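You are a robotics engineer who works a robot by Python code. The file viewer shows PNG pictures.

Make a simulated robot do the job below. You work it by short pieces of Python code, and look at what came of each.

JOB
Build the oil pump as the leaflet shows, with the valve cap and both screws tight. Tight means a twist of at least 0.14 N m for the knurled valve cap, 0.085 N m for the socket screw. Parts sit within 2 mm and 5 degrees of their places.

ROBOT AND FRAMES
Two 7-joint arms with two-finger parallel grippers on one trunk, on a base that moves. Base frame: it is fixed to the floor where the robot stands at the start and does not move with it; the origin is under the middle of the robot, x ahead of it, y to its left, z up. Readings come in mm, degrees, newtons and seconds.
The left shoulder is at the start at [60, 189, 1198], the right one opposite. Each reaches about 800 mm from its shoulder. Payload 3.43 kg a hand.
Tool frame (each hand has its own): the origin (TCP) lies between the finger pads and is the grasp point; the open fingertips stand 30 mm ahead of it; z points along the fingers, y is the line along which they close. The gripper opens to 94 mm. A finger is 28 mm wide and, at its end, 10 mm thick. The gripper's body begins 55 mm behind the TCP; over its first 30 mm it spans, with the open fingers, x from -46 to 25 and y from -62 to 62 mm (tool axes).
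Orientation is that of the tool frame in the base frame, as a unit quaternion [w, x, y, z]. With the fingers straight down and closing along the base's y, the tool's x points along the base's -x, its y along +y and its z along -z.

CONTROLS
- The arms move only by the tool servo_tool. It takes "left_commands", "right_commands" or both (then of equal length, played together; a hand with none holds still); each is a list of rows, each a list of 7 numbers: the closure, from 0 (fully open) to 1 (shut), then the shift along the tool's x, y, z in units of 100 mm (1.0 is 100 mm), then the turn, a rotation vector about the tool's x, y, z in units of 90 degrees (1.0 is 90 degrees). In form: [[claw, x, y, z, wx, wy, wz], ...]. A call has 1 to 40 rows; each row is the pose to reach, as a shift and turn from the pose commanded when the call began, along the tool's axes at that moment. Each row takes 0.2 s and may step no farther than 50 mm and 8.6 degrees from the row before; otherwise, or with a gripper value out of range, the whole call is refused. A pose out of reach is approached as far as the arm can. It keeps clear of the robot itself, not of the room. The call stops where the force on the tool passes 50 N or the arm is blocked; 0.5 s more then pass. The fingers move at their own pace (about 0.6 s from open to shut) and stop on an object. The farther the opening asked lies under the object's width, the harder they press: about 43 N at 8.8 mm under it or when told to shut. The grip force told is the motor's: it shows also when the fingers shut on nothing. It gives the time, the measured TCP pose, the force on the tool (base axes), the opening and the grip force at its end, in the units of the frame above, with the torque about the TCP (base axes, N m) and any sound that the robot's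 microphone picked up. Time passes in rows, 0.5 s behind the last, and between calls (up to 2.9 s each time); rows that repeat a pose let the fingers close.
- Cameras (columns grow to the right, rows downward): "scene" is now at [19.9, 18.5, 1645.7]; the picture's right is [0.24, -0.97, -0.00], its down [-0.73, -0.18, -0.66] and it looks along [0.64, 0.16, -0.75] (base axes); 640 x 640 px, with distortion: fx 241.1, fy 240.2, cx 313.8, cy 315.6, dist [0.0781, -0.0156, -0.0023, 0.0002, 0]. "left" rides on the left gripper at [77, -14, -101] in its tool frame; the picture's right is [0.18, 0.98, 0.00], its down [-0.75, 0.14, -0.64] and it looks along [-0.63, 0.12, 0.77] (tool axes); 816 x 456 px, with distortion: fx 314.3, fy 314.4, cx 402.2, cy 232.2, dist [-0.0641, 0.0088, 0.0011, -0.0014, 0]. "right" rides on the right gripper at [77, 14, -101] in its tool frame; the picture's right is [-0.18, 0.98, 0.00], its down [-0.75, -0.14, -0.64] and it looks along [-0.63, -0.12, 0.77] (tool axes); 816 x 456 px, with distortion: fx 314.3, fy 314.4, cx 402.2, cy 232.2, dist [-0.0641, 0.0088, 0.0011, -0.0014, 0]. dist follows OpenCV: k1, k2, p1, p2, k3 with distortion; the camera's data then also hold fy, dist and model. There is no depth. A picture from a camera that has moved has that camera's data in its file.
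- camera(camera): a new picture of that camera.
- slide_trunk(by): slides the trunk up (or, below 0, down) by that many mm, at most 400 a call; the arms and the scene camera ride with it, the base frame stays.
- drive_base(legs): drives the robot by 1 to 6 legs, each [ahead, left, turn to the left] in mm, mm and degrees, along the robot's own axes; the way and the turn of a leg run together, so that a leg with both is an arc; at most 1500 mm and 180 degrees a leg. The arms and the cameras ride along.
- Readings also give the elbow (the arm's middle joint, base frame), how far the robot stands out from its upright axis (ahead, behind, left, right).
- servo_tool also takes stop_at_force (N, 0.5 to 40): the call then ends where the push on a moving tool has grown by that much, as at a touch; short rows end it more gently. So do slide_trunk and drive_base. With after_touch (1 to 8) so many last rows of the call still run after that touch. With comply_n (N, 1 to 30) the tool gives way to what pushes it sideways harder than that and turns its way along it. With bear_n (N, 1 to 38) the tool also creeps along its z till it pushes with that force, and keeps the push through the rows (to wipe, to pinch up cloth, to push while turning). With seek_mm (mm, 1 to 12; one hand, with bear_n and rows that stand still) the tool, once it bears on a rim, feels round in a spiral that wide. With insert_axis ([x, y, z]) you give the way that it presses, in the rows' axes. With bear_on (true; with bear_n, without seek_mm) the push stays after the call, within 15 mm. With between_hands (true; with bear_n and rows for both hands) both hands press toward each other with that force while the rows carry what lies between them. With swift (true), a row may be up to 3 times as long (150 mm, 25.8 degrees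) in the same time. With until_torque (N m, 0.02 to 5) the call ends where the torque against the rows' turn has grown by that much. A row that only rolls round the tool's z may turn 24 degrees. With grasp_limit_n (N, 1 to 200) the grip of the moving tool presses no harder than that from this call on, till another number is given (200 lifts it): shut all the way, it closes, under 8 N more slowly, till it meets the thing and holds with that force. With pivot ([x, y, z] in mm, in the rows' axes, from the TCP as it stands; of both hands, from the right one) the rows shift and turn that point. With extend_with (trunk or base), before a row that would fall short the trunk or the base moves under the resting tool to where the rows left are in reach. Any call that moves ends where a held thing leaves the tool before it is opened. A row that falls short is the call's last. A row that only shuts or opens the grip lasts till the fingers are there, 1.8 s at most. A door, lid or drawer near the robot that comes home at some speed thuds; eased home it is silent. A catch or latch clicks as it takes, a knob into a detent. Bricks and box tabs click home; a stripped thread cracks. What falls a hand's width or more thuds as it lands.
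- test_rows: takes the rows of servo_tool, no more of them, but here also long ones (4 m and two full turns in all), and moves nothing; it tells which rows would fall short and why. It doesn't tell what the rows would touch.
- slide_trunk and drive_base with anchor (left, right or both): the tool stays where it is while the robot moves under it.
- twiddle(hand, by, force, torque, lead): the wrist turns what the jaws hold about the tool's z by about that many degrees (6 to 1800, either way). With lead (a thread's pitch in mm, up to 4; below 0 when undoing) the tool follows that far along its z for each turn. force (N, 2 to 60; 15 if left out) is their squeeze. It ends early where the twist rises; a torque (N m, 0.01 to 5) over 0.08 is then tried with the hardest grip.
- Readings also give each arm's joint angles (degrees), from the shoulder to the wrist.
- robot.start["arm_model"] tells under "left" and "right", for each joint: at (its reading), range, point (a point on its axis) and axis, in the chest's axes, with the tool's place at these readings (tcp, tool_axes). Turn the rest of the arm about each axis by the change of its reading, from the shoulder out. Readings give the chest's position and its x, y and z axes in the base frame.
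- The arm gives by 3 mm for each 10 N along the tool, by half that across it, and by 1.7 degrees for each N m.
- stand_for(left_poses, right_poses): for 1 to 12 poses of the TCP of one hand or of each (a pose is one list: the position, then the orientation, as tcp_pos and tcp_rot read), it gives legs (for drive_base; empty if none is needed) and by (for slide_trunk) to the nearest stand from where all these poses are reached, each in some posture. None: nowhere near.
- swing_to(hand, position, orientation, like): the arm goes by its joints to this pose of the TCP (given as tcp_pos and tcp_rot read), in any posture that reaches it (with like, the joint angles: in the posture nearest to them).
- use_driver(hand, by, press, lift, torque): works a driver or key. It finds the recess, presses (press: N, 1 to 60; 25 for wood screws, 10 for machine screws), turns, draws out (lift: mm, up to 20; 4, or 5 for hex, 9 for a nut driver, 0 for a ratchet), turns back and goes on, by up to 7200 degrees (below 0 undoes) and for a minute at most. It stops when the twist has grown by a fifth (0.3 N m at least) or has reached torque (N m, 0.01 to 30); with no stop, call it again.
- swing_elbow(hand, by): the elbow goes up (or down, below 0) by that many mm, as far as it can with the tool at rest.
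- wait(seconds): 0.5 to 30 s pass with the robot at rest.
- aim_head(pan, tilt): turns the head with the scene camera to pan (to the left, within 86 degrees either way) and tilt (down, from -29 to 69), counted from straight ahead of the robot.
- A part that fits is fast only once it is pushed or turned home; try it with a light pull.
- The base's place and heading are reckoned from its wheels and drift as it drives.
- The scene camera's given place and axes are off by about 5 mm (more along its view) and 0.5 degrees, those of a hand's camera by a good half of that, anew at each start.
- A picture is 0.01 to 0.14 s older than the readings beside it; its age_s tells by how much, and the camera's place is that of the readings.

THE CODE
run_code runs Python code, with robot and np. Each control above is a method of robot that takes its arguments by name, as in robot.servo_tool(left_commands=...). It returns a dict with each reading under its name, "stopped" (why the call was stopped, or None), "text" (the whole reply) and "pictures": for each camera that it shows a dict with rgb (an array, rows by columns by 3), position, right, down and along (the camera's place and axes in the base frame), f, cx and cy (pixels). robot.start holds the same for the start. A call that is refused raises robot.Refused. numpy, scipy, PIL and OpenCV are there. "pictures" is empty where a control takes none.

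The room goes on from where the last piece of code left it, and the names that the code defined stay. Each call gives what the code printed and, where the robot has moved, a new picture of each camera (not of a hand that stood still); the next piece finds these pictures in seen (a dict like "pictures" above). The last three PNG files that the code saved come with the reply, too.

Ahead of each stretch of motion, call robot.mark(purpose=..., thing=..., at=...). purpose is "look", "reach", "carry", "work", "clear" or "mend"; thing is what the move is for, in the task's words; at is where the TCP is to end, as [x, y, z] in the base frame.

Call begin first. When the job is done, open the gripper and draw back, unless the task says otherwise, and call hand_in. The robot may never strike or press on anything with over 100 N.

Request:
begin()

```text
The code runs in /workdir/runs/start0.
time: 0.0
left_tcp_pos: [317.2, 265.9, 1178.1]
left_tcp_rot: [0.0, 0.0, 1.0, 0.0]
left_ft_force: [0.1, 0.1, 0.1]
left_moment: [-0.04, -0.02, -0.01]
left_grip_width: 94.0
left_grip_force: 0.0
left_joint angles: [16.6, -6.0, 9.4, 122.1, 0.0, 54.5, -16.6]
left_elbow: [85.0, 198.4, 1512.6]
right_tcp_pos: [374.5, -360.6, 1078.5]
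right_tcp_rot: [-0.001, 0.0, 1.0, 0.0]
right_ft_force: [0.3, 0.0, -0.2]
right_moment: [0.0, 0.01, -0.01]
right_grip_width: 93.8
right_grip_force: 0.0
right_joint angles: [28.7, 17.8, 12.0, 110.4, 0.0, 39.8, -28.7]
right_elbow: [197.7, -264.7, 1467.7]
trunk travel left (down, up): [-770.0, 220.0]
robot x, y, heading: [3.5, -3.5, -0.1]
stands out: [429.0, 230.0, 327.0, 423.0]
chest position: [1.1, -0.3, 1197.9]
chest axes: [[1.0, 0.0, -0.0009], [0.0, 1.0, 0.0003], [0.0009, -0.0003, 1.0]]
head pan, tilt: [13.7, 48.5]
at 0 s; pictures: scene, right, left
```

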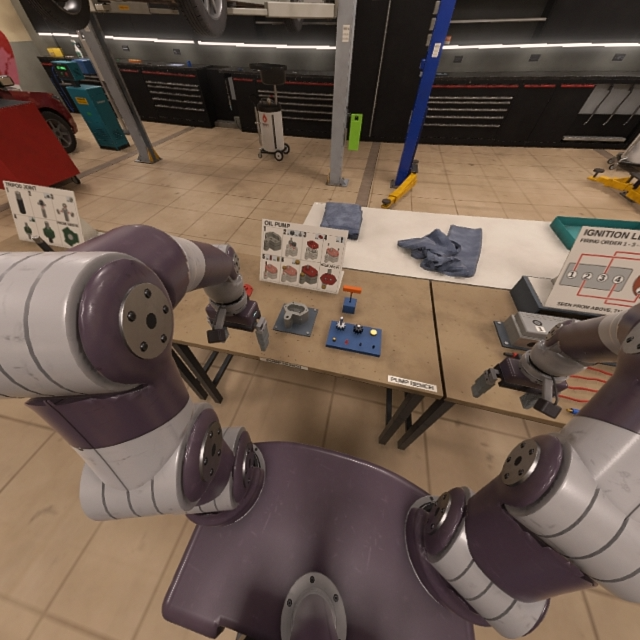

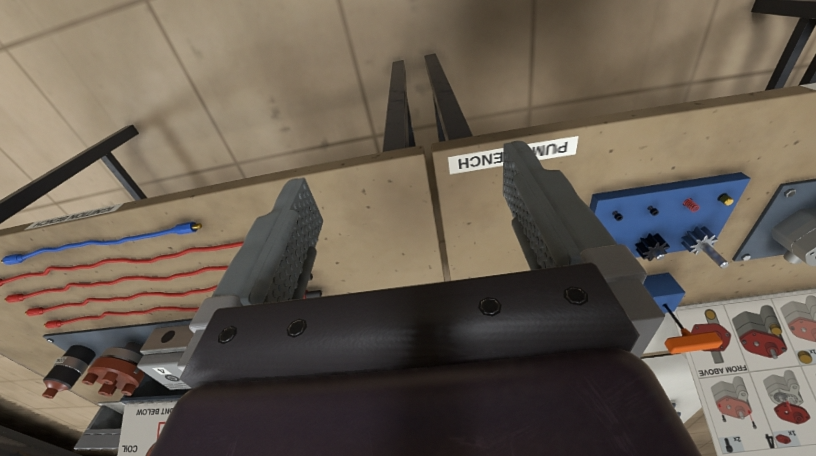

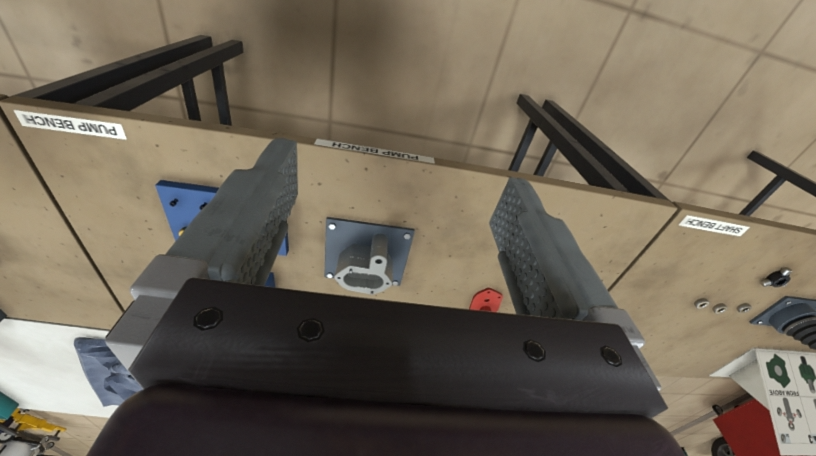

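```python
import numpy as np, cv2, os
from PIL import Image
print(robot.start.keys())
print(os.listdir('.'))
P=robot.start['pictures']
for k,v in P.items():
    print(k,{a:(b if a!='rgb' else b.shape) for a,b in v.items()})
print(robot.start['arm_model'])
def crop(p,box,s,name,rot=False):
    im=Image.fromarray(p['rgb'] if isinstance(p,dict) else p).crop(box)
    im=im.resize((int(im.width*s),int(im.height*s)),Image.BICUBIC)
    if rot: im=im.rotate(180)
    im.save(name)
crop(P['scene'],(230,205,400,375),6,'a.png')
crop(P['right'],(570,150,816,456),4,'b.png',True)
crop(P['left'],(300,190,520,330),5,'c.png',True)
```

```text
dict_keys(['stopped', 'text', 'time', 'left_tcp_pos', 'left_tcp_rot', 'left_ft_force', 'left_moment', 'left_grip_width', 'left_grip_force', 'left_joint angles', 'left_elbow', 'right_tcp_pos', 'right_tcp_rot', 'right_ft_force', 'right_moment', 'right_grip_width', 'right_grip_force', 'right_joint angles', 'right_elbow', 'trunk travel left (down, up)', 'robot x, y, heading', 'stands out', 'chest position', 'chest axes', 'head pan, tilt', 'pictures', 'arm_model'])
['now.json', '.link', '.new', '.mark', '.shown', 'printed.txt', 'pics']
scene {'position': array([  19.9,   18.5, 1645.7]), 'right': array([ 2.360e-01, -9.718e-01, -5.000e-04]), 'down': array([-0.7288, -0.1766, -0.6616]), 'along': array([ 0.6428,  0.1565, -0.7499]), 'f': 241.1, 'cx': 313.8, 'cy': 315.6, 'fy': 240.2, 'dist': array([ 0.0781, -0.0156, -0.0023,  0.0002,  0.    ]), 'model': 'radial', 'age_s': 0.1, 'rgb': (640, 640, 3)}
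right {'position': array([ 295.8, -347.3, 1180. ]), 'right': array([ 0.1854,  0.9827, -0.0015]), 'down': array([ 0.755 , -0.1415,  0.6403]), 'along': array([ 0.629 , -0.1198, -0.7681]), 'f': 314.3, 'cx': 402.2, 'cy': 232.2, 'fy': 314.4, 'dist': array([-0.0641,  0.0088,  0.0011, -0.0014,  0.    ]), 'model': 'radial', 'age_s': 0.069, 'rgb': (456, 816, 3)}
left {'position': array([ 239.2,  251.5, 1280.2]), 'right': array([-1.847e-01,  9.828e-01,  4.000e-04]), 'down': array([0.7538, 0.1415, 0.6417]), 'along': array([ 0.6306,  0.1189, -0.7669]), 'f': 314.3, 'cx': 402.2, 'cy': 232.2, 'fy': 314.4, 'dist': array([-0.0641,  0.0088,  0.0011, -0.0014,  0.    ]), 'model': 'radial', 'age_s': 0.099, 'rgb': (456, 816, 3)}
{'left': {'at': [16.61, -6.04, 9.36, 122.15, -0.01, 54.53, -16.61], 'range': [[-129.0, 129.0], [-18.0, 155.0], [-26.0, 95.0], [2.0, 147.0], [-164.0, 164.0], [-115.0, 55.0], [-172.0, 172.0]], 'point': [[59.0, 189.2, -99.6], [58.9, 189.2, 0.4], [42.8, 184.5, 158.3], [84.6, 197.1, 314.8], [171.5, 223.0, 292.9], [315.1, 265.7, 186.3], [315.2, 265.7, 116.3]], 'axis': [[-0.0009, 0.0003, 1.0], [-0.2858, 0.9583, -0.0006], [-0.2858, 0.9583, -0.0006], [-0.2858, 0.9583, -0.0006], [-0.781, -0.2326, 0.5796], [-0.2858, 0.9583, -0.0005], [-0.0008, 0.0002, 1.0]], 'slides': [False, False, False, False, False, False, False], 'tcp': [315.3, 265.7, -18.7], 'tool_axes': [[-1.0, 0.0001, -0.0008], [0.0001, 1.0, -0.0002], [0.0008, -0.0002, -1.0]]}, 'right': {'at': [28.66, 17.8, 11.99, 110.4, -0.01, 39.81, -28.65], 'range': [[-129.0, 129.0], [-18.0, 155.0], [-26.0, 95.0], [2.0, 147.0], [-164.0, 164.0], [-115.0, 55.0], [-172.0, 172.0]], 'point': [[59.0, -188.5, -99.5], [58.9, -188.4, 0.5], [101.4, -211.7, 151.7], [196.9, -263.9, 272.4], [268.9, -303.3, 228.2], [372.4, -359.8, 87.0], [372.4, -359.8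, 17.0]], 'axis': [[0.0009, -0.0003, -1.0], [0.4796, 0.8775, 0.0001], [0.4796, 0.8775, 0.0001], [0.4796, 0.8775, 0.0001], [0.5624, -0.3073, -0.7676], [0.4796, 0.8775, 0.0001], [0.0008, -0.0004, -1.0]], 'slides': [False, False, False, False, False, False, False], 'tcp': [372.5, -359.9, -118.0], 'tool_axes': [[-1.0, 0.0001, -0.0008], [0.0001, 1.0, -0.0004], [0.0008, -0.0004, -1.0]]}}
at 0 s; pictures: a.png, b.png, c.png
```

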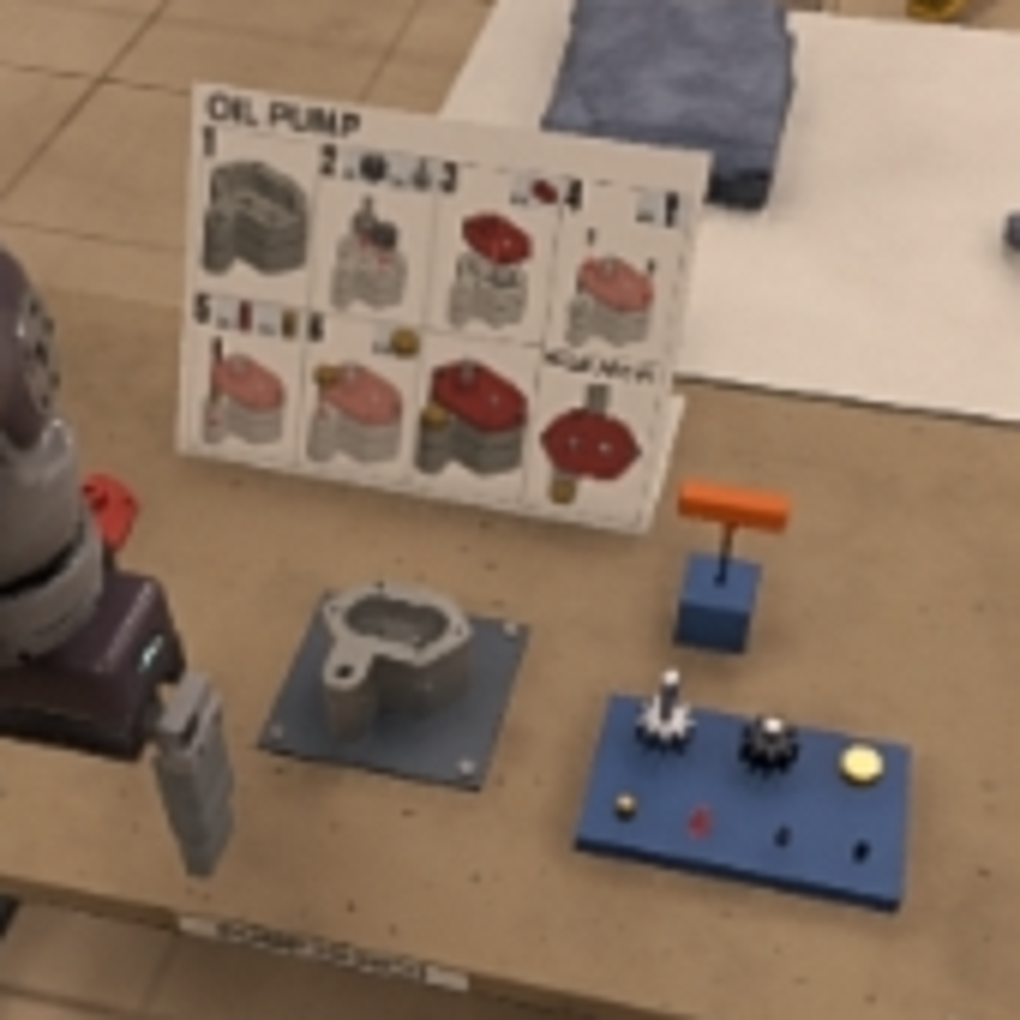

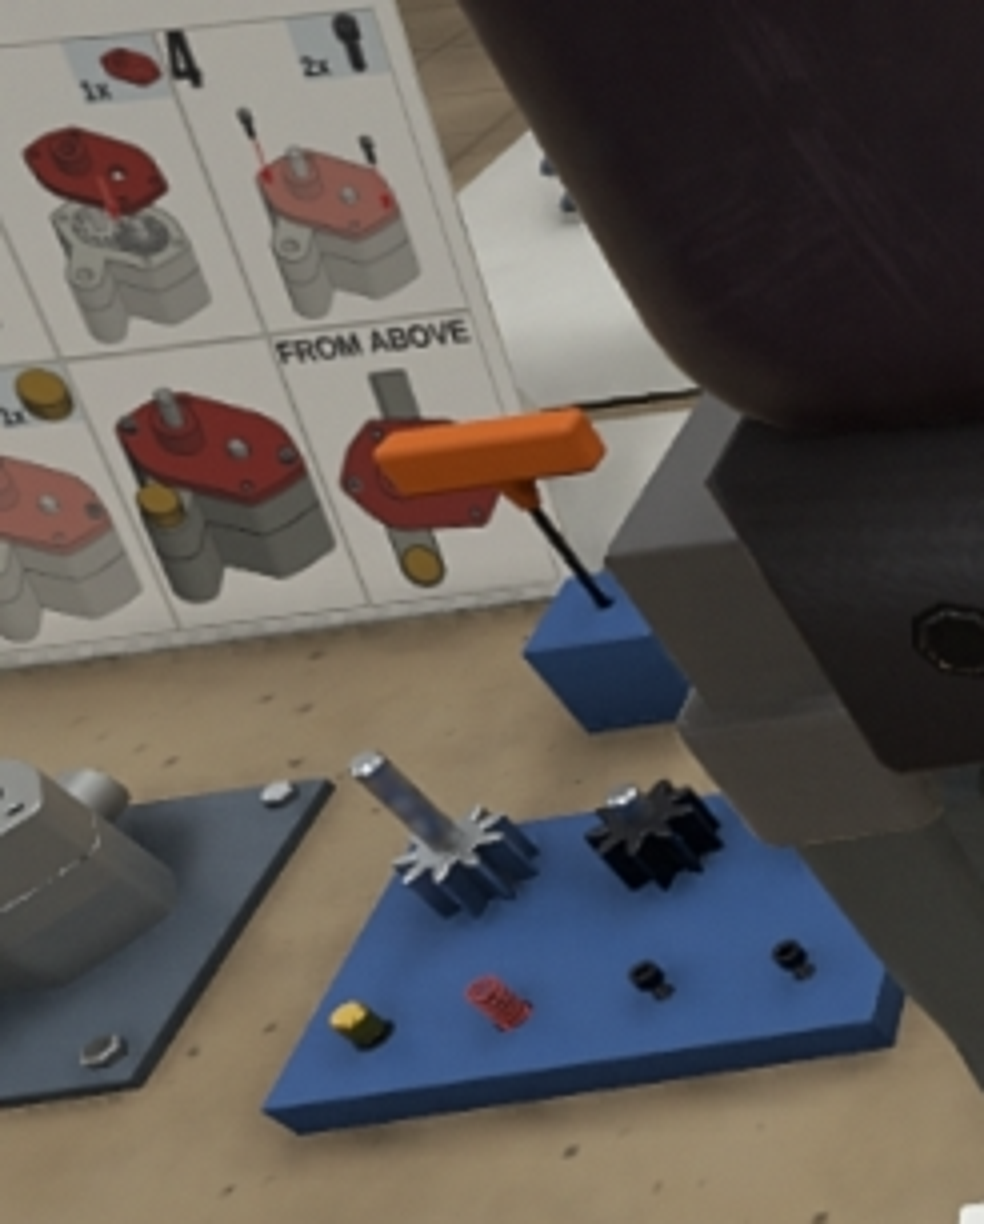

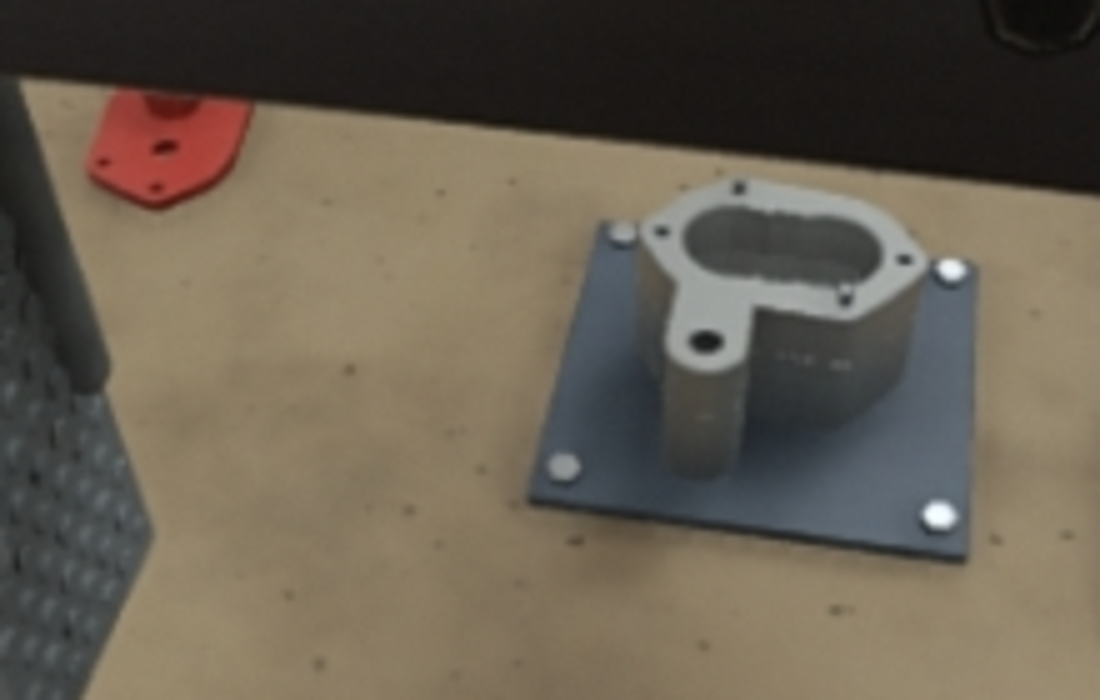

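```python
from scipy.spatial.transform import Rotation as Rot, Slerp
def K(p): return np.array([[p['f'],0,p['cx']],[0,p.get('fy',p['f']),p['cy']],[0,0,1.]])
def Rc(p):
    R=np.array([p['right'],p['down'],p['along']],float).T
    U,_,Vt=np.linalg.svd(R); return U@Vt
def ray(p,u,v):
    n=cv2.undistortPointsIter(np.array([[[u,v]]],float),K(p),np.array(p['dist'],float),None,None,(3,100,1e-9))[0,0]
    d=Rc(p)@np.array([n[0],n[1],1.]); return np.array(p['position'],float),d/np.linalg.norm(d)
def proj(p,X):
    X=np.atleast_2d(np.array(X,float)); c=(X-p['position'])@Rc(p)
    uv,_=cv2.projectPoints(c,np.zeros(3),np.zeros(3),K(p),np.array(p['dist'],float)); return uv[:,0]
def onz(p,u,v,z):
    o,d=ray(p,u,v); return o+d*(z-o[2])/d[2]
def tri(obs):
    A=np.zeros((3,3));b=np.zeros(3);rs=[]
    for p,u,v in obs:
        o,d=ray(p,u,v);M=np.eye(3)-np.outer(d,d);A+=M;b+=M@o;rs.append((M,o))
    X=np.linalg.solve(A,b); return X,[round(float(np.linalg.norm(M@(X-o))),1) for M,o in rs]
np.set_printoptions(precision=2,suppress=True,linewidth=150)
S0,R0,L0=P['scene'],P['right'],P['left']
def a(u,v): return (S0,230+(u+.5)/6-.5,205+(v+.5)/6-.5)
def b(u,v): return (R0,816-(u+.5)/4-.5,456-(v+.5)/4-.5)
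def c(u,v): return (L0,520-(u+.5)/5-.5,330-(v+.5)/5-.5)
for n,o in dict(boltNR=[a(467,767),b(101,1049),c(938,514)],boltFR=[a(511,628),b(278,793),c(950,269)],boltNL=[a(277,733),c(563,466)],
  valve=[a(344,670),c(706,341)],holeR=[a(458,632),c(904,260)],holeL=[a(333,611),c(662,232)],
  shaft=[a(671,677),b(368,766)],idler=[a(773,724),b(622,797)],plunger=[a(625,802),b(350,1017)],spring=[a(700,815),b(486,990)],s1=[a(783,832),b(645,972)],s2=[a(862,848),b(789,952)],
  trayNL=[a(575,842),b(263,1108)],trayNR=[a(901,897),b(876,1020)],key=[a(735,497),b(490,432)],keyb=[a(721,580),b(605,602)]).items():
    print(n,*tri(o))
```

```text
boltNR [634.3  192.21 809.6 ] [4.6, 3.1, 4.2]
boltFR [774.53 193.22 809.84] [4.8, 4.5, 4.7]
boltNL [611.88 330.52 837.13] [0.3, 0.3]
valve [637.75 283.9  887.51] [1.8, 1.8]
holeR [692.79 216.78 887.26] [0.8, 0.8]
holeL [687.03 307.55 891.7 ] [1.4, 1.4]
shaft [695.17  63.74 875.46] [1.9, 1.9]
idler [696.4  -11.89 843.02] [2.1, 2.1]
plunger [621.36  79.09 820.24] [1.5, 1.5]
spring [621.57  26.35 823.09] [0.7, 0.7]
s1 [622.1  -30.93 820.69] [1.1, 1.1]
s2 [621.77 -84.28 820.7 ] [1.0, 1.0]
trayNL [591.42 107.41 807.8 ] [1.1, 1.1]
trayNR [ 597.44 -114.22  805.78] [2.1, 2.1]
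key [839.33  43.71 924.93] [0.4, 0.4]
keyb [835.7   44.26 840.69] [1.0, 1.0]
at 0 s; pictures: none, as the robot has not moved
```

```python
for n,o in dict(boltNR=[a(467,767),b(101,1049)],boltNR2=[b(101,1049),c(938,514)],boltFR=[a(511,628),b(278,793)],boltFR2=[b(278,793),c(950,269)]).items(): print(n,*tri(o))
zt=795
for uv in [(180,342),(260,358),(310,366),(440,396)]: print('edge',onz(S0,*uv,zt))
for uv in [(382,443),(402,447),(218,402),(203,397)]: print('leg',onz(S0,*uv,0))
for z in (200,300,400):
  print(z,[onz(S0,*uv,z)[:2] for uv in [(275,442),(350,455),(420,488),(165,610),(200,530)]])
print('cover',onz(*c(165,148),802),onz(*c(156,188),802),onz(*c(103,162),802))
print('leaflet',[onz(*a(*uv),795) for uv in [(178,455),(648,532)]])
crop(S0,(130,300,520,640),2.5,'a.png')
crop(R0,(150,120,700,400),2,'b.png')
crop(S0,(440,310,640,440),5,'c.png')
D=[0,0,1,0]
print(robot.stand_for(left_poses=[[760,540,830]+D,[690,262,960]+D],right_poses=[[837,44,990]+D,[837,44,930]+D,[622,-84,840]+D,[690,308,1020]+D,[690,308,900]+D]))
```

```text
boltNR [638.4  198.33 802.69] [1.2, 1.2]
boltNR2 [633.39 188.83 810.28] [2.5, 2.5]
boltFR [780.96 199.97 801.85] [2.1, 2.1]
boltFR2 [772.47 189.77 810.51] [3.6, 3.6]
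edge [471.27 707.61 795.  ]
edge [474.01 353.62 795.  ]
edge [485.72 147.57 795.  ]
edge [ 481.68 -331.17  795.  ]
leg [ 515.88 -288.33    0.  ]
leg [ 524.23 -404.84    0.  ]
leg [509.99 810.01   0.  ]
leg [519.28 926.71   0.  ]
200 [array([322.72, 308.06]), array([357.88, -92.58]), array([ 306.51, -432.28]), array([-289.48,  510.17]), array([-69.6 , 505.67])]
300 [array([301.77, 288.03]), array([334.5, -84.9]), array([ 286.68, -401.1 ]), array([-268.08,  476.16]), array([-63.41, 471.97])]
400 [array([280.83, 268.  ]), array([311.12, -77.22]), array([ 266.86, -369.92]), array([-246.68,  442.15]), array([-57.22, 438.27])]
cover [805.82 567.6  802.  ] [776.15 560.94 802.  ] [790.26 593.73 802.  ]
leaflet [array([925.47, 540.1 , 795.  ]), array([926.41, 113.9 , 795.  ])]
{'stopped': None, 'text': 'legs: [[375.0, 150.0, 0.0]]\nby: 0.0', 'legs': [[375.0, 150.0, 0.0]], 'by': 0.0, 'pictures': {}}
at 0 s; pictures: scene, a.png, b.png, c.png
```

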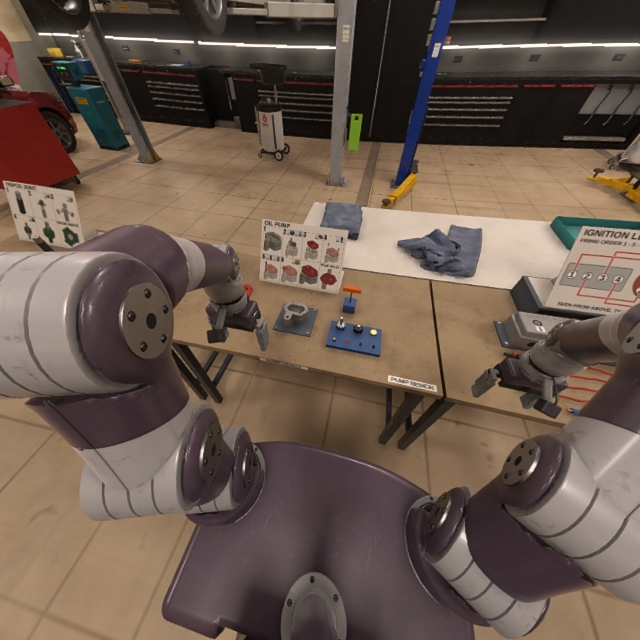

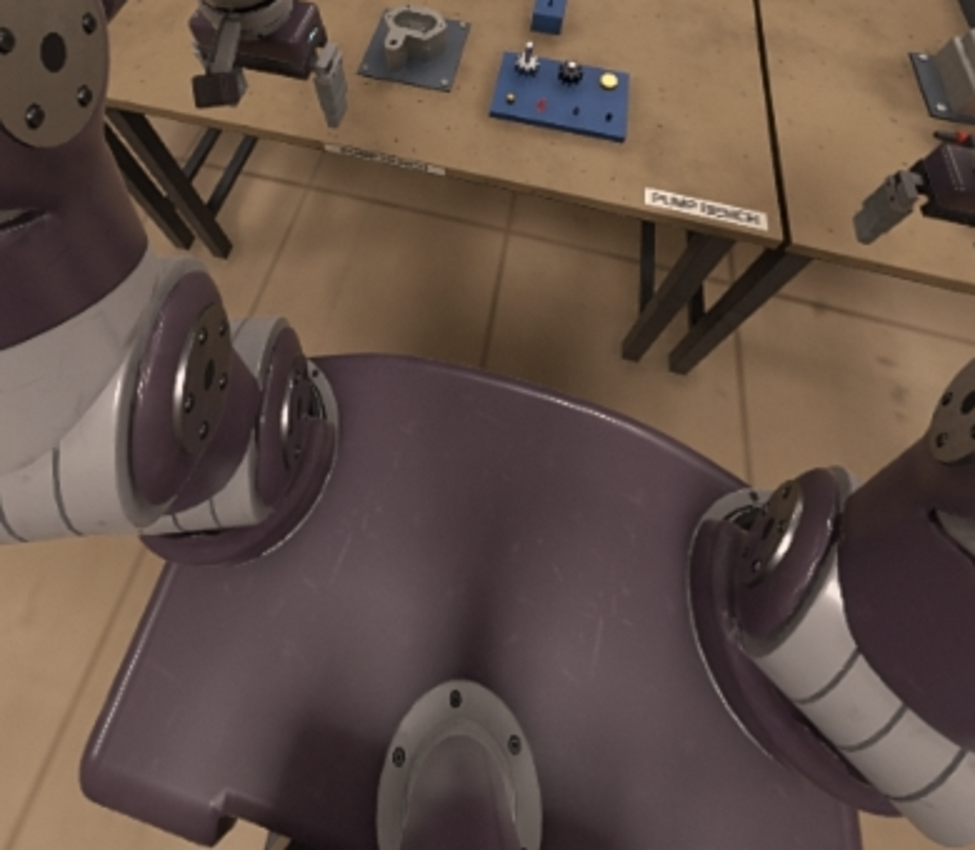

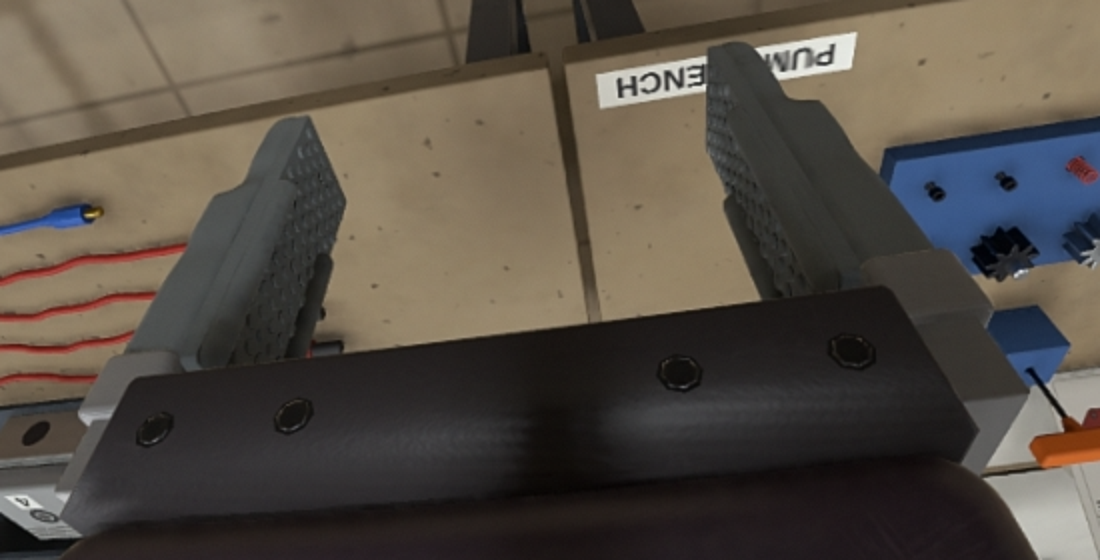

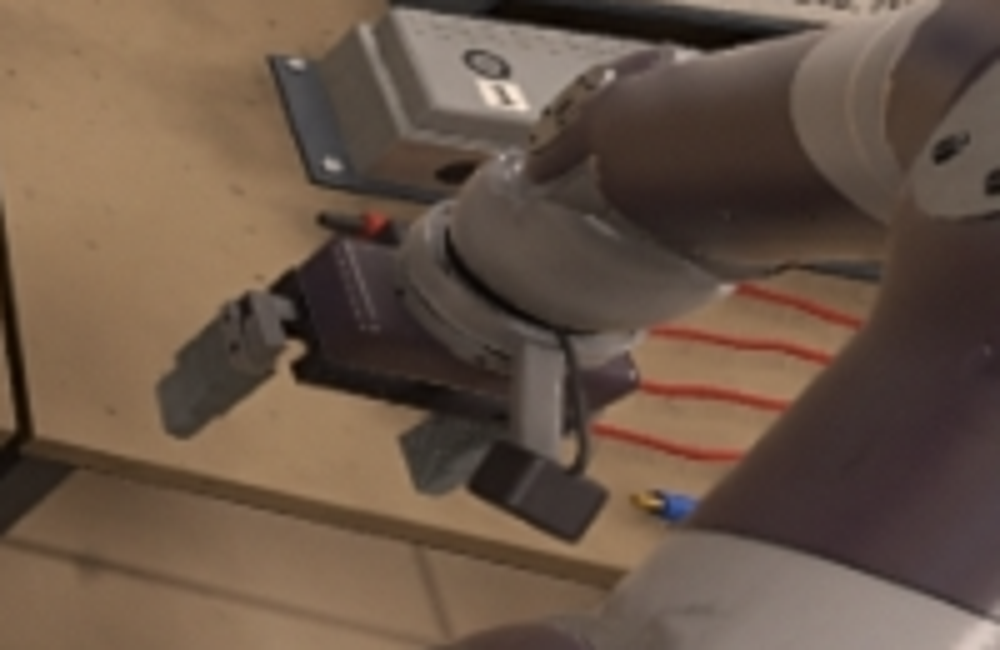

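```python
robot.mark(purpose="reach",thing="oil pump parts on the bench",at=[655,-140,1078])
r=robot.drive_base(legs=[[280,220,0]])
print(r['text'])
print(r['pictures'].keys())
```

```text
time: 2.7
left_tcp_pos: [595.6, 478.7, 1178.1]
left_tcp_rot: [-0.002, 0.003, 1.0, 0.001]
left_ft_force: [-0.7, -0.8, 0.2]
left_moment: [0.0, -0.01, -0.02]
left_grip_width: 94.0
left_grip_force: 0.1
left_joint angles: [16.6, -5.9, 9.3, 122.0, -0.1, 54.7, -16.6]
left_elbow: [364.7, 412.5, 1512.0]
right_tcp_pos: [649.2, -146.5, 1077.4]
right_tcp_rot: [-0.002, 0.002, 1.0, 0.0]
right_ft_force: [-0.2, 0.7, 0.7]
right_moment: [0.01, 0.01, 0.01]
right_grip_width: 93.8
right_grip_force: 0.0
right_joint angles: [28.6, 17.9, 12.0, 110.3, 0.0, 39.9, -28.6]
right_elbow: [472.0, -49.8, 1467.4]
trunk travel left (down, up): [-770.0, 220.0]
robot x, y, heading: [273.7, 217.5, -0.1]
stands out: [430.0, 243.0, 328.0, 422.0]
chest position: [277.5, 216.1, 1197.9]
chest axes: [[1.0, -0.0061, -0.0016], [0.0061, 1.0, -0.0001], [0.0016, 0.0001, 1.0]]
head pan, tilt: [13.7, 48.5]
dict_keys([])
at 3 s; pictures: scene, right, left
```

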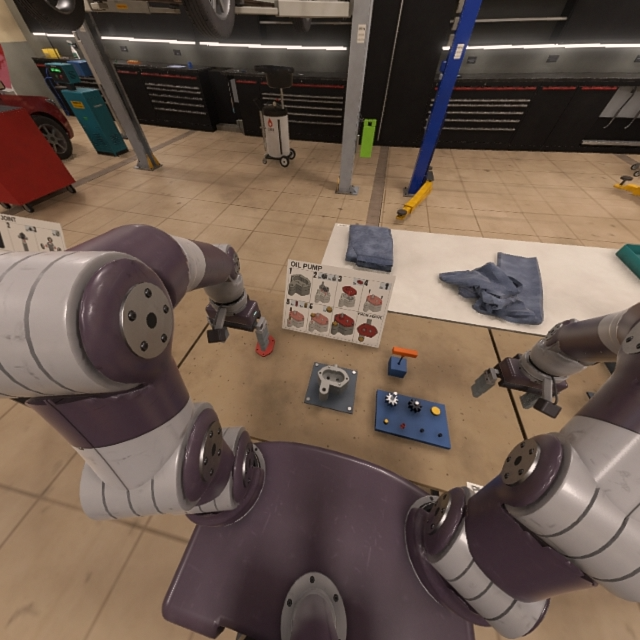

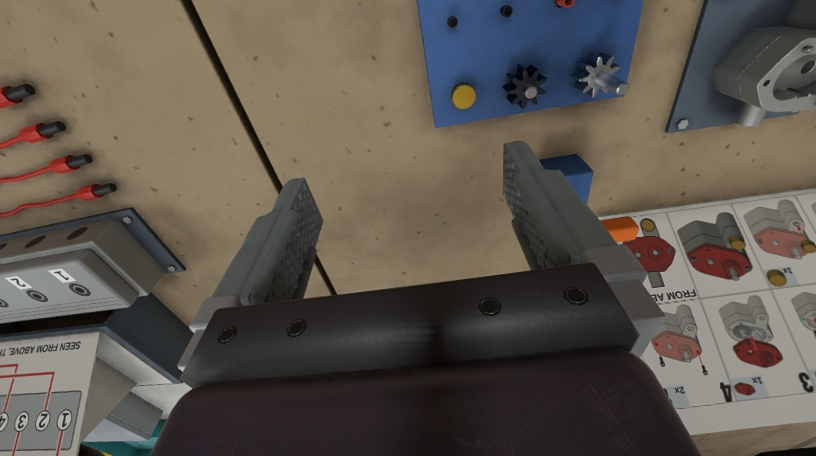

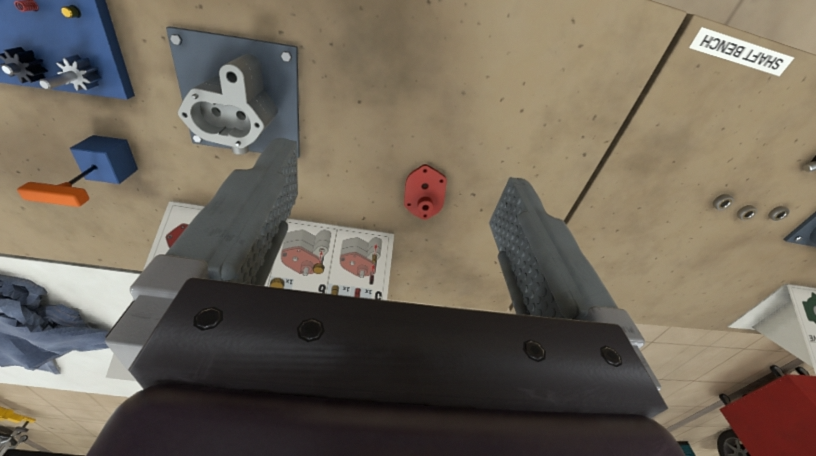

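```python
S1,R1,L1=seen['scene'],seen['right'],seen['left']
st1=r
crop(S1,(275,252,400,355),9,'a.png')
crop(L1,(255,150,460,310),6,'b.png',True)
crop(L1,(0,0,310,220),4,'c.png',True)
for p in (S1,R1,L1): print(p['position'],p['right'],p['along'])
```

```text
[ 297.1  234.4 1645.6] [ 0.23 -0.97 -0.  ] [ 0.64  0.15 -0.75]
[ 572.7 -132.2 1179.6] [ 0.19  0.98 -0.  ] [ 0.63 -0.12 -0.77]
[ 518.   464.9 1279.7] [-0.18  0.98  0.  ] [ 0.63  0.11 -0.77]
at 3 s; pictures: a.png, b.png, c.png
```

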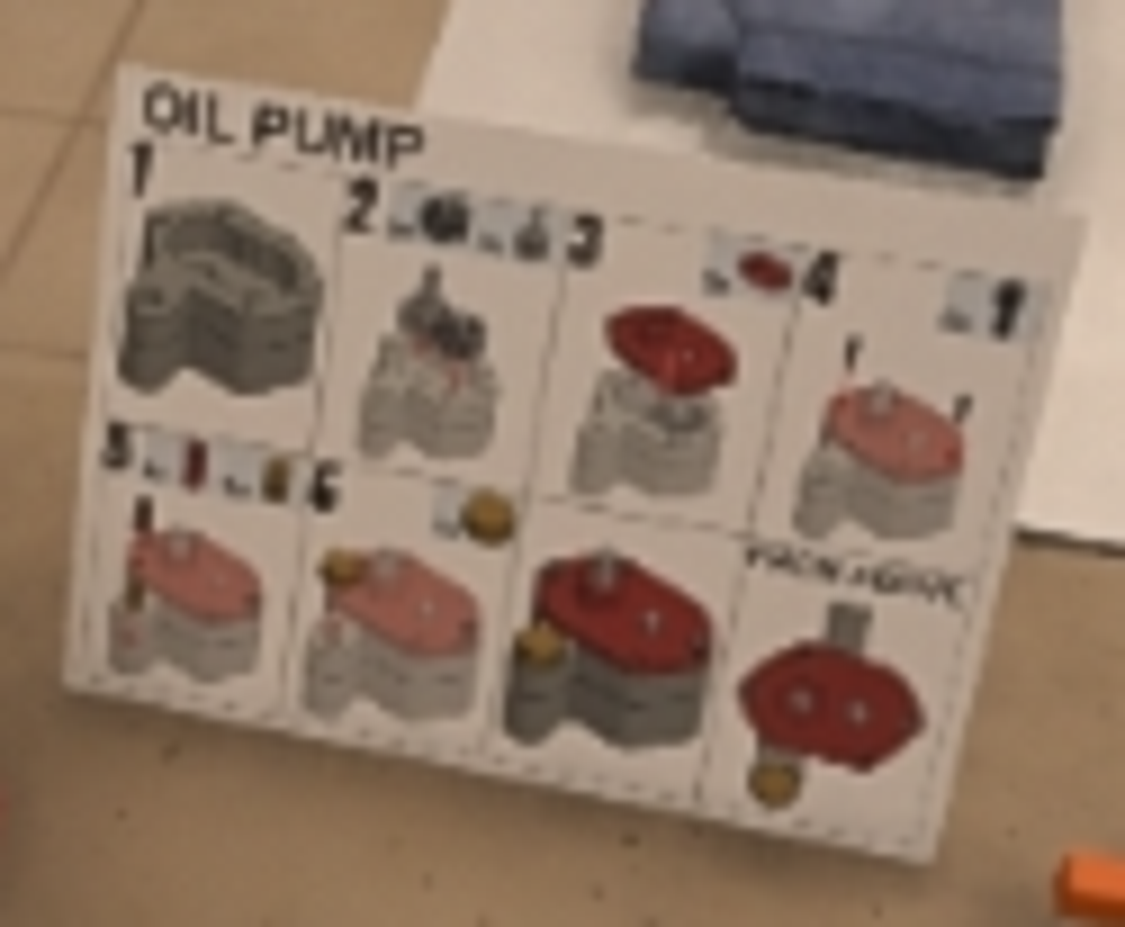

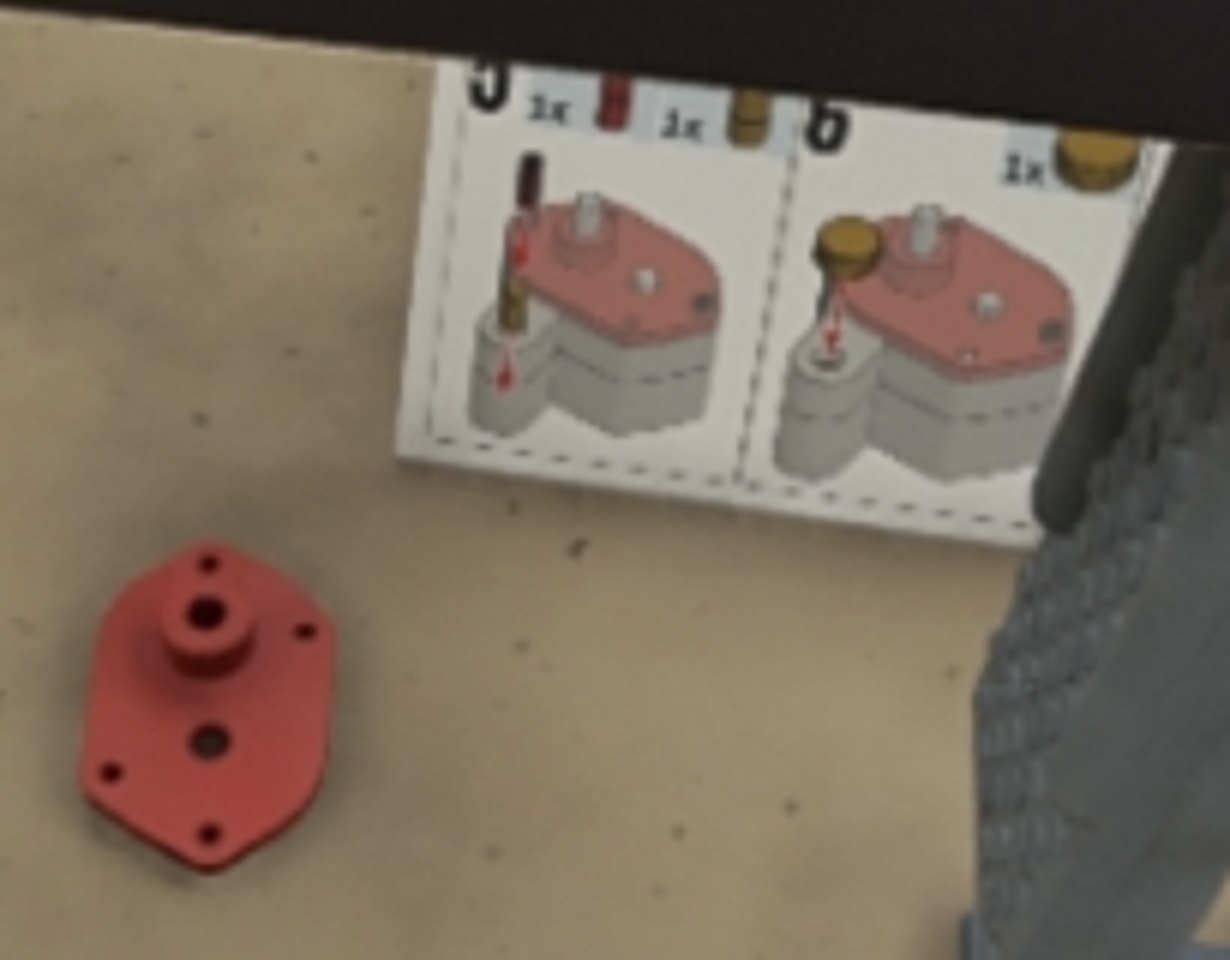

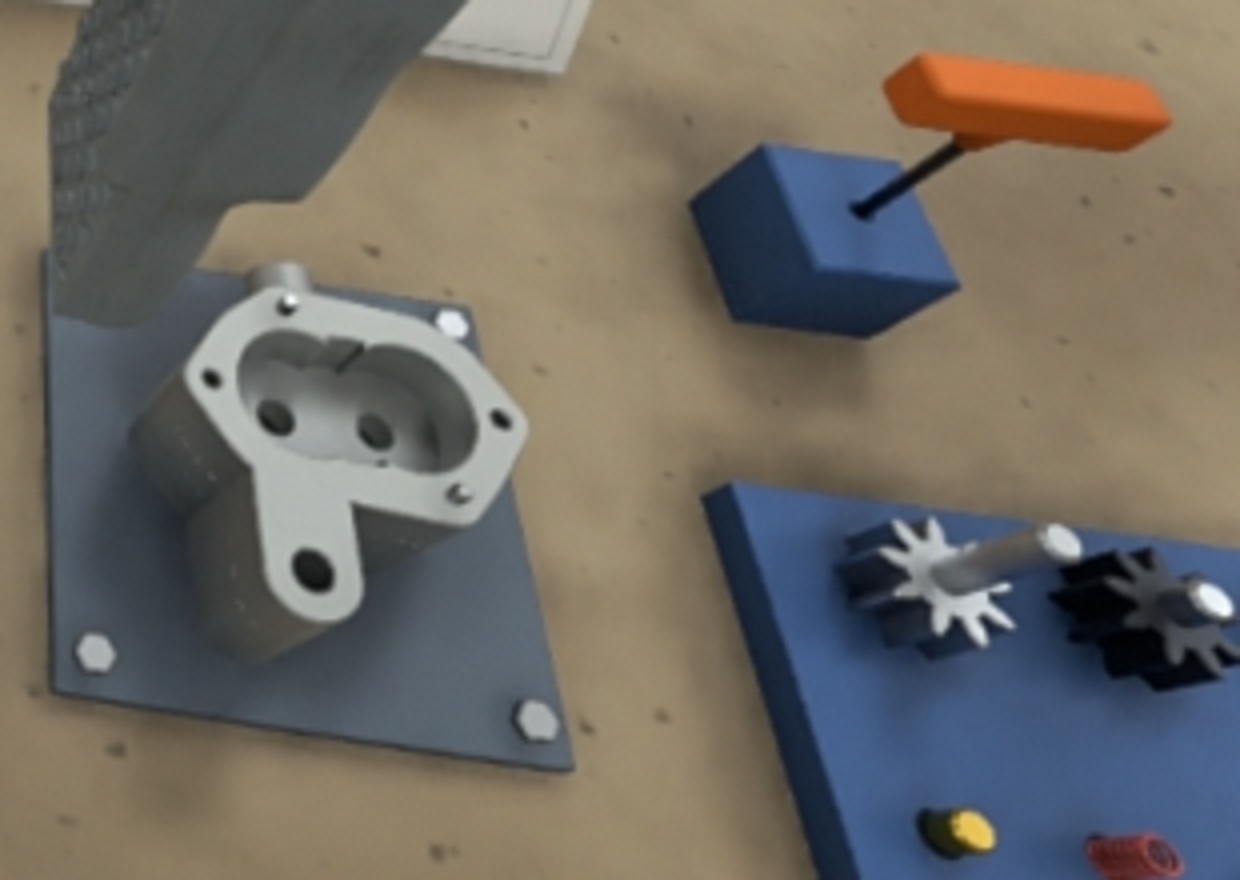

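```python
from PIL import ImageDraw
def zoom(p,box,s,name,pts=None,gamma=1.0,grid=10):
    """unrotated zoom with pixel ticks"""
    rgb=p['rgb'].astype(float)/255
    im=Image.fromarray((rgb**gamma*255).astype(np.uint8)).crop(box)
    im=im.resize((int(im.width*s),int(im.height*s)),Image.BICUBIC)
    d=ImageDraw.Draw(im)
    for u in range((box[0]//grid+1)*grid,box[2],grid):
        x=(u-box[0]+.5)*s; d.line([x,0,x,8],fill='yellow'); d.text((x+2,8),str(u),fill='yellow')
    for v in range((box[1]//grid+1)*grid,box[3],grid):
        y=(v-box[1]+.5)*s; d.line([0,y,8,y],fill='yellow'); d.text((10,y-5),str(v),fill='yellow')
    if pts is not None:
        for u,v in pts:
            x=(u-box[0]+.5)*s;y=(v-box[1]+.5)*s; d.ellipse([x-1.2,y-1.2,x+1.2,y+1.2],fill=(0,255,0))
    im.save(name)
zoom(R1,(430,0,650,130),6,'a.png',gamma=0.7)
zoom(R1,(660,0,816,140),8,'b.png')
zoom(L1,(160,20,310,170),8,'c.png')
```

```text
at 3 s; pictures: a.png, b.png, c.png
```

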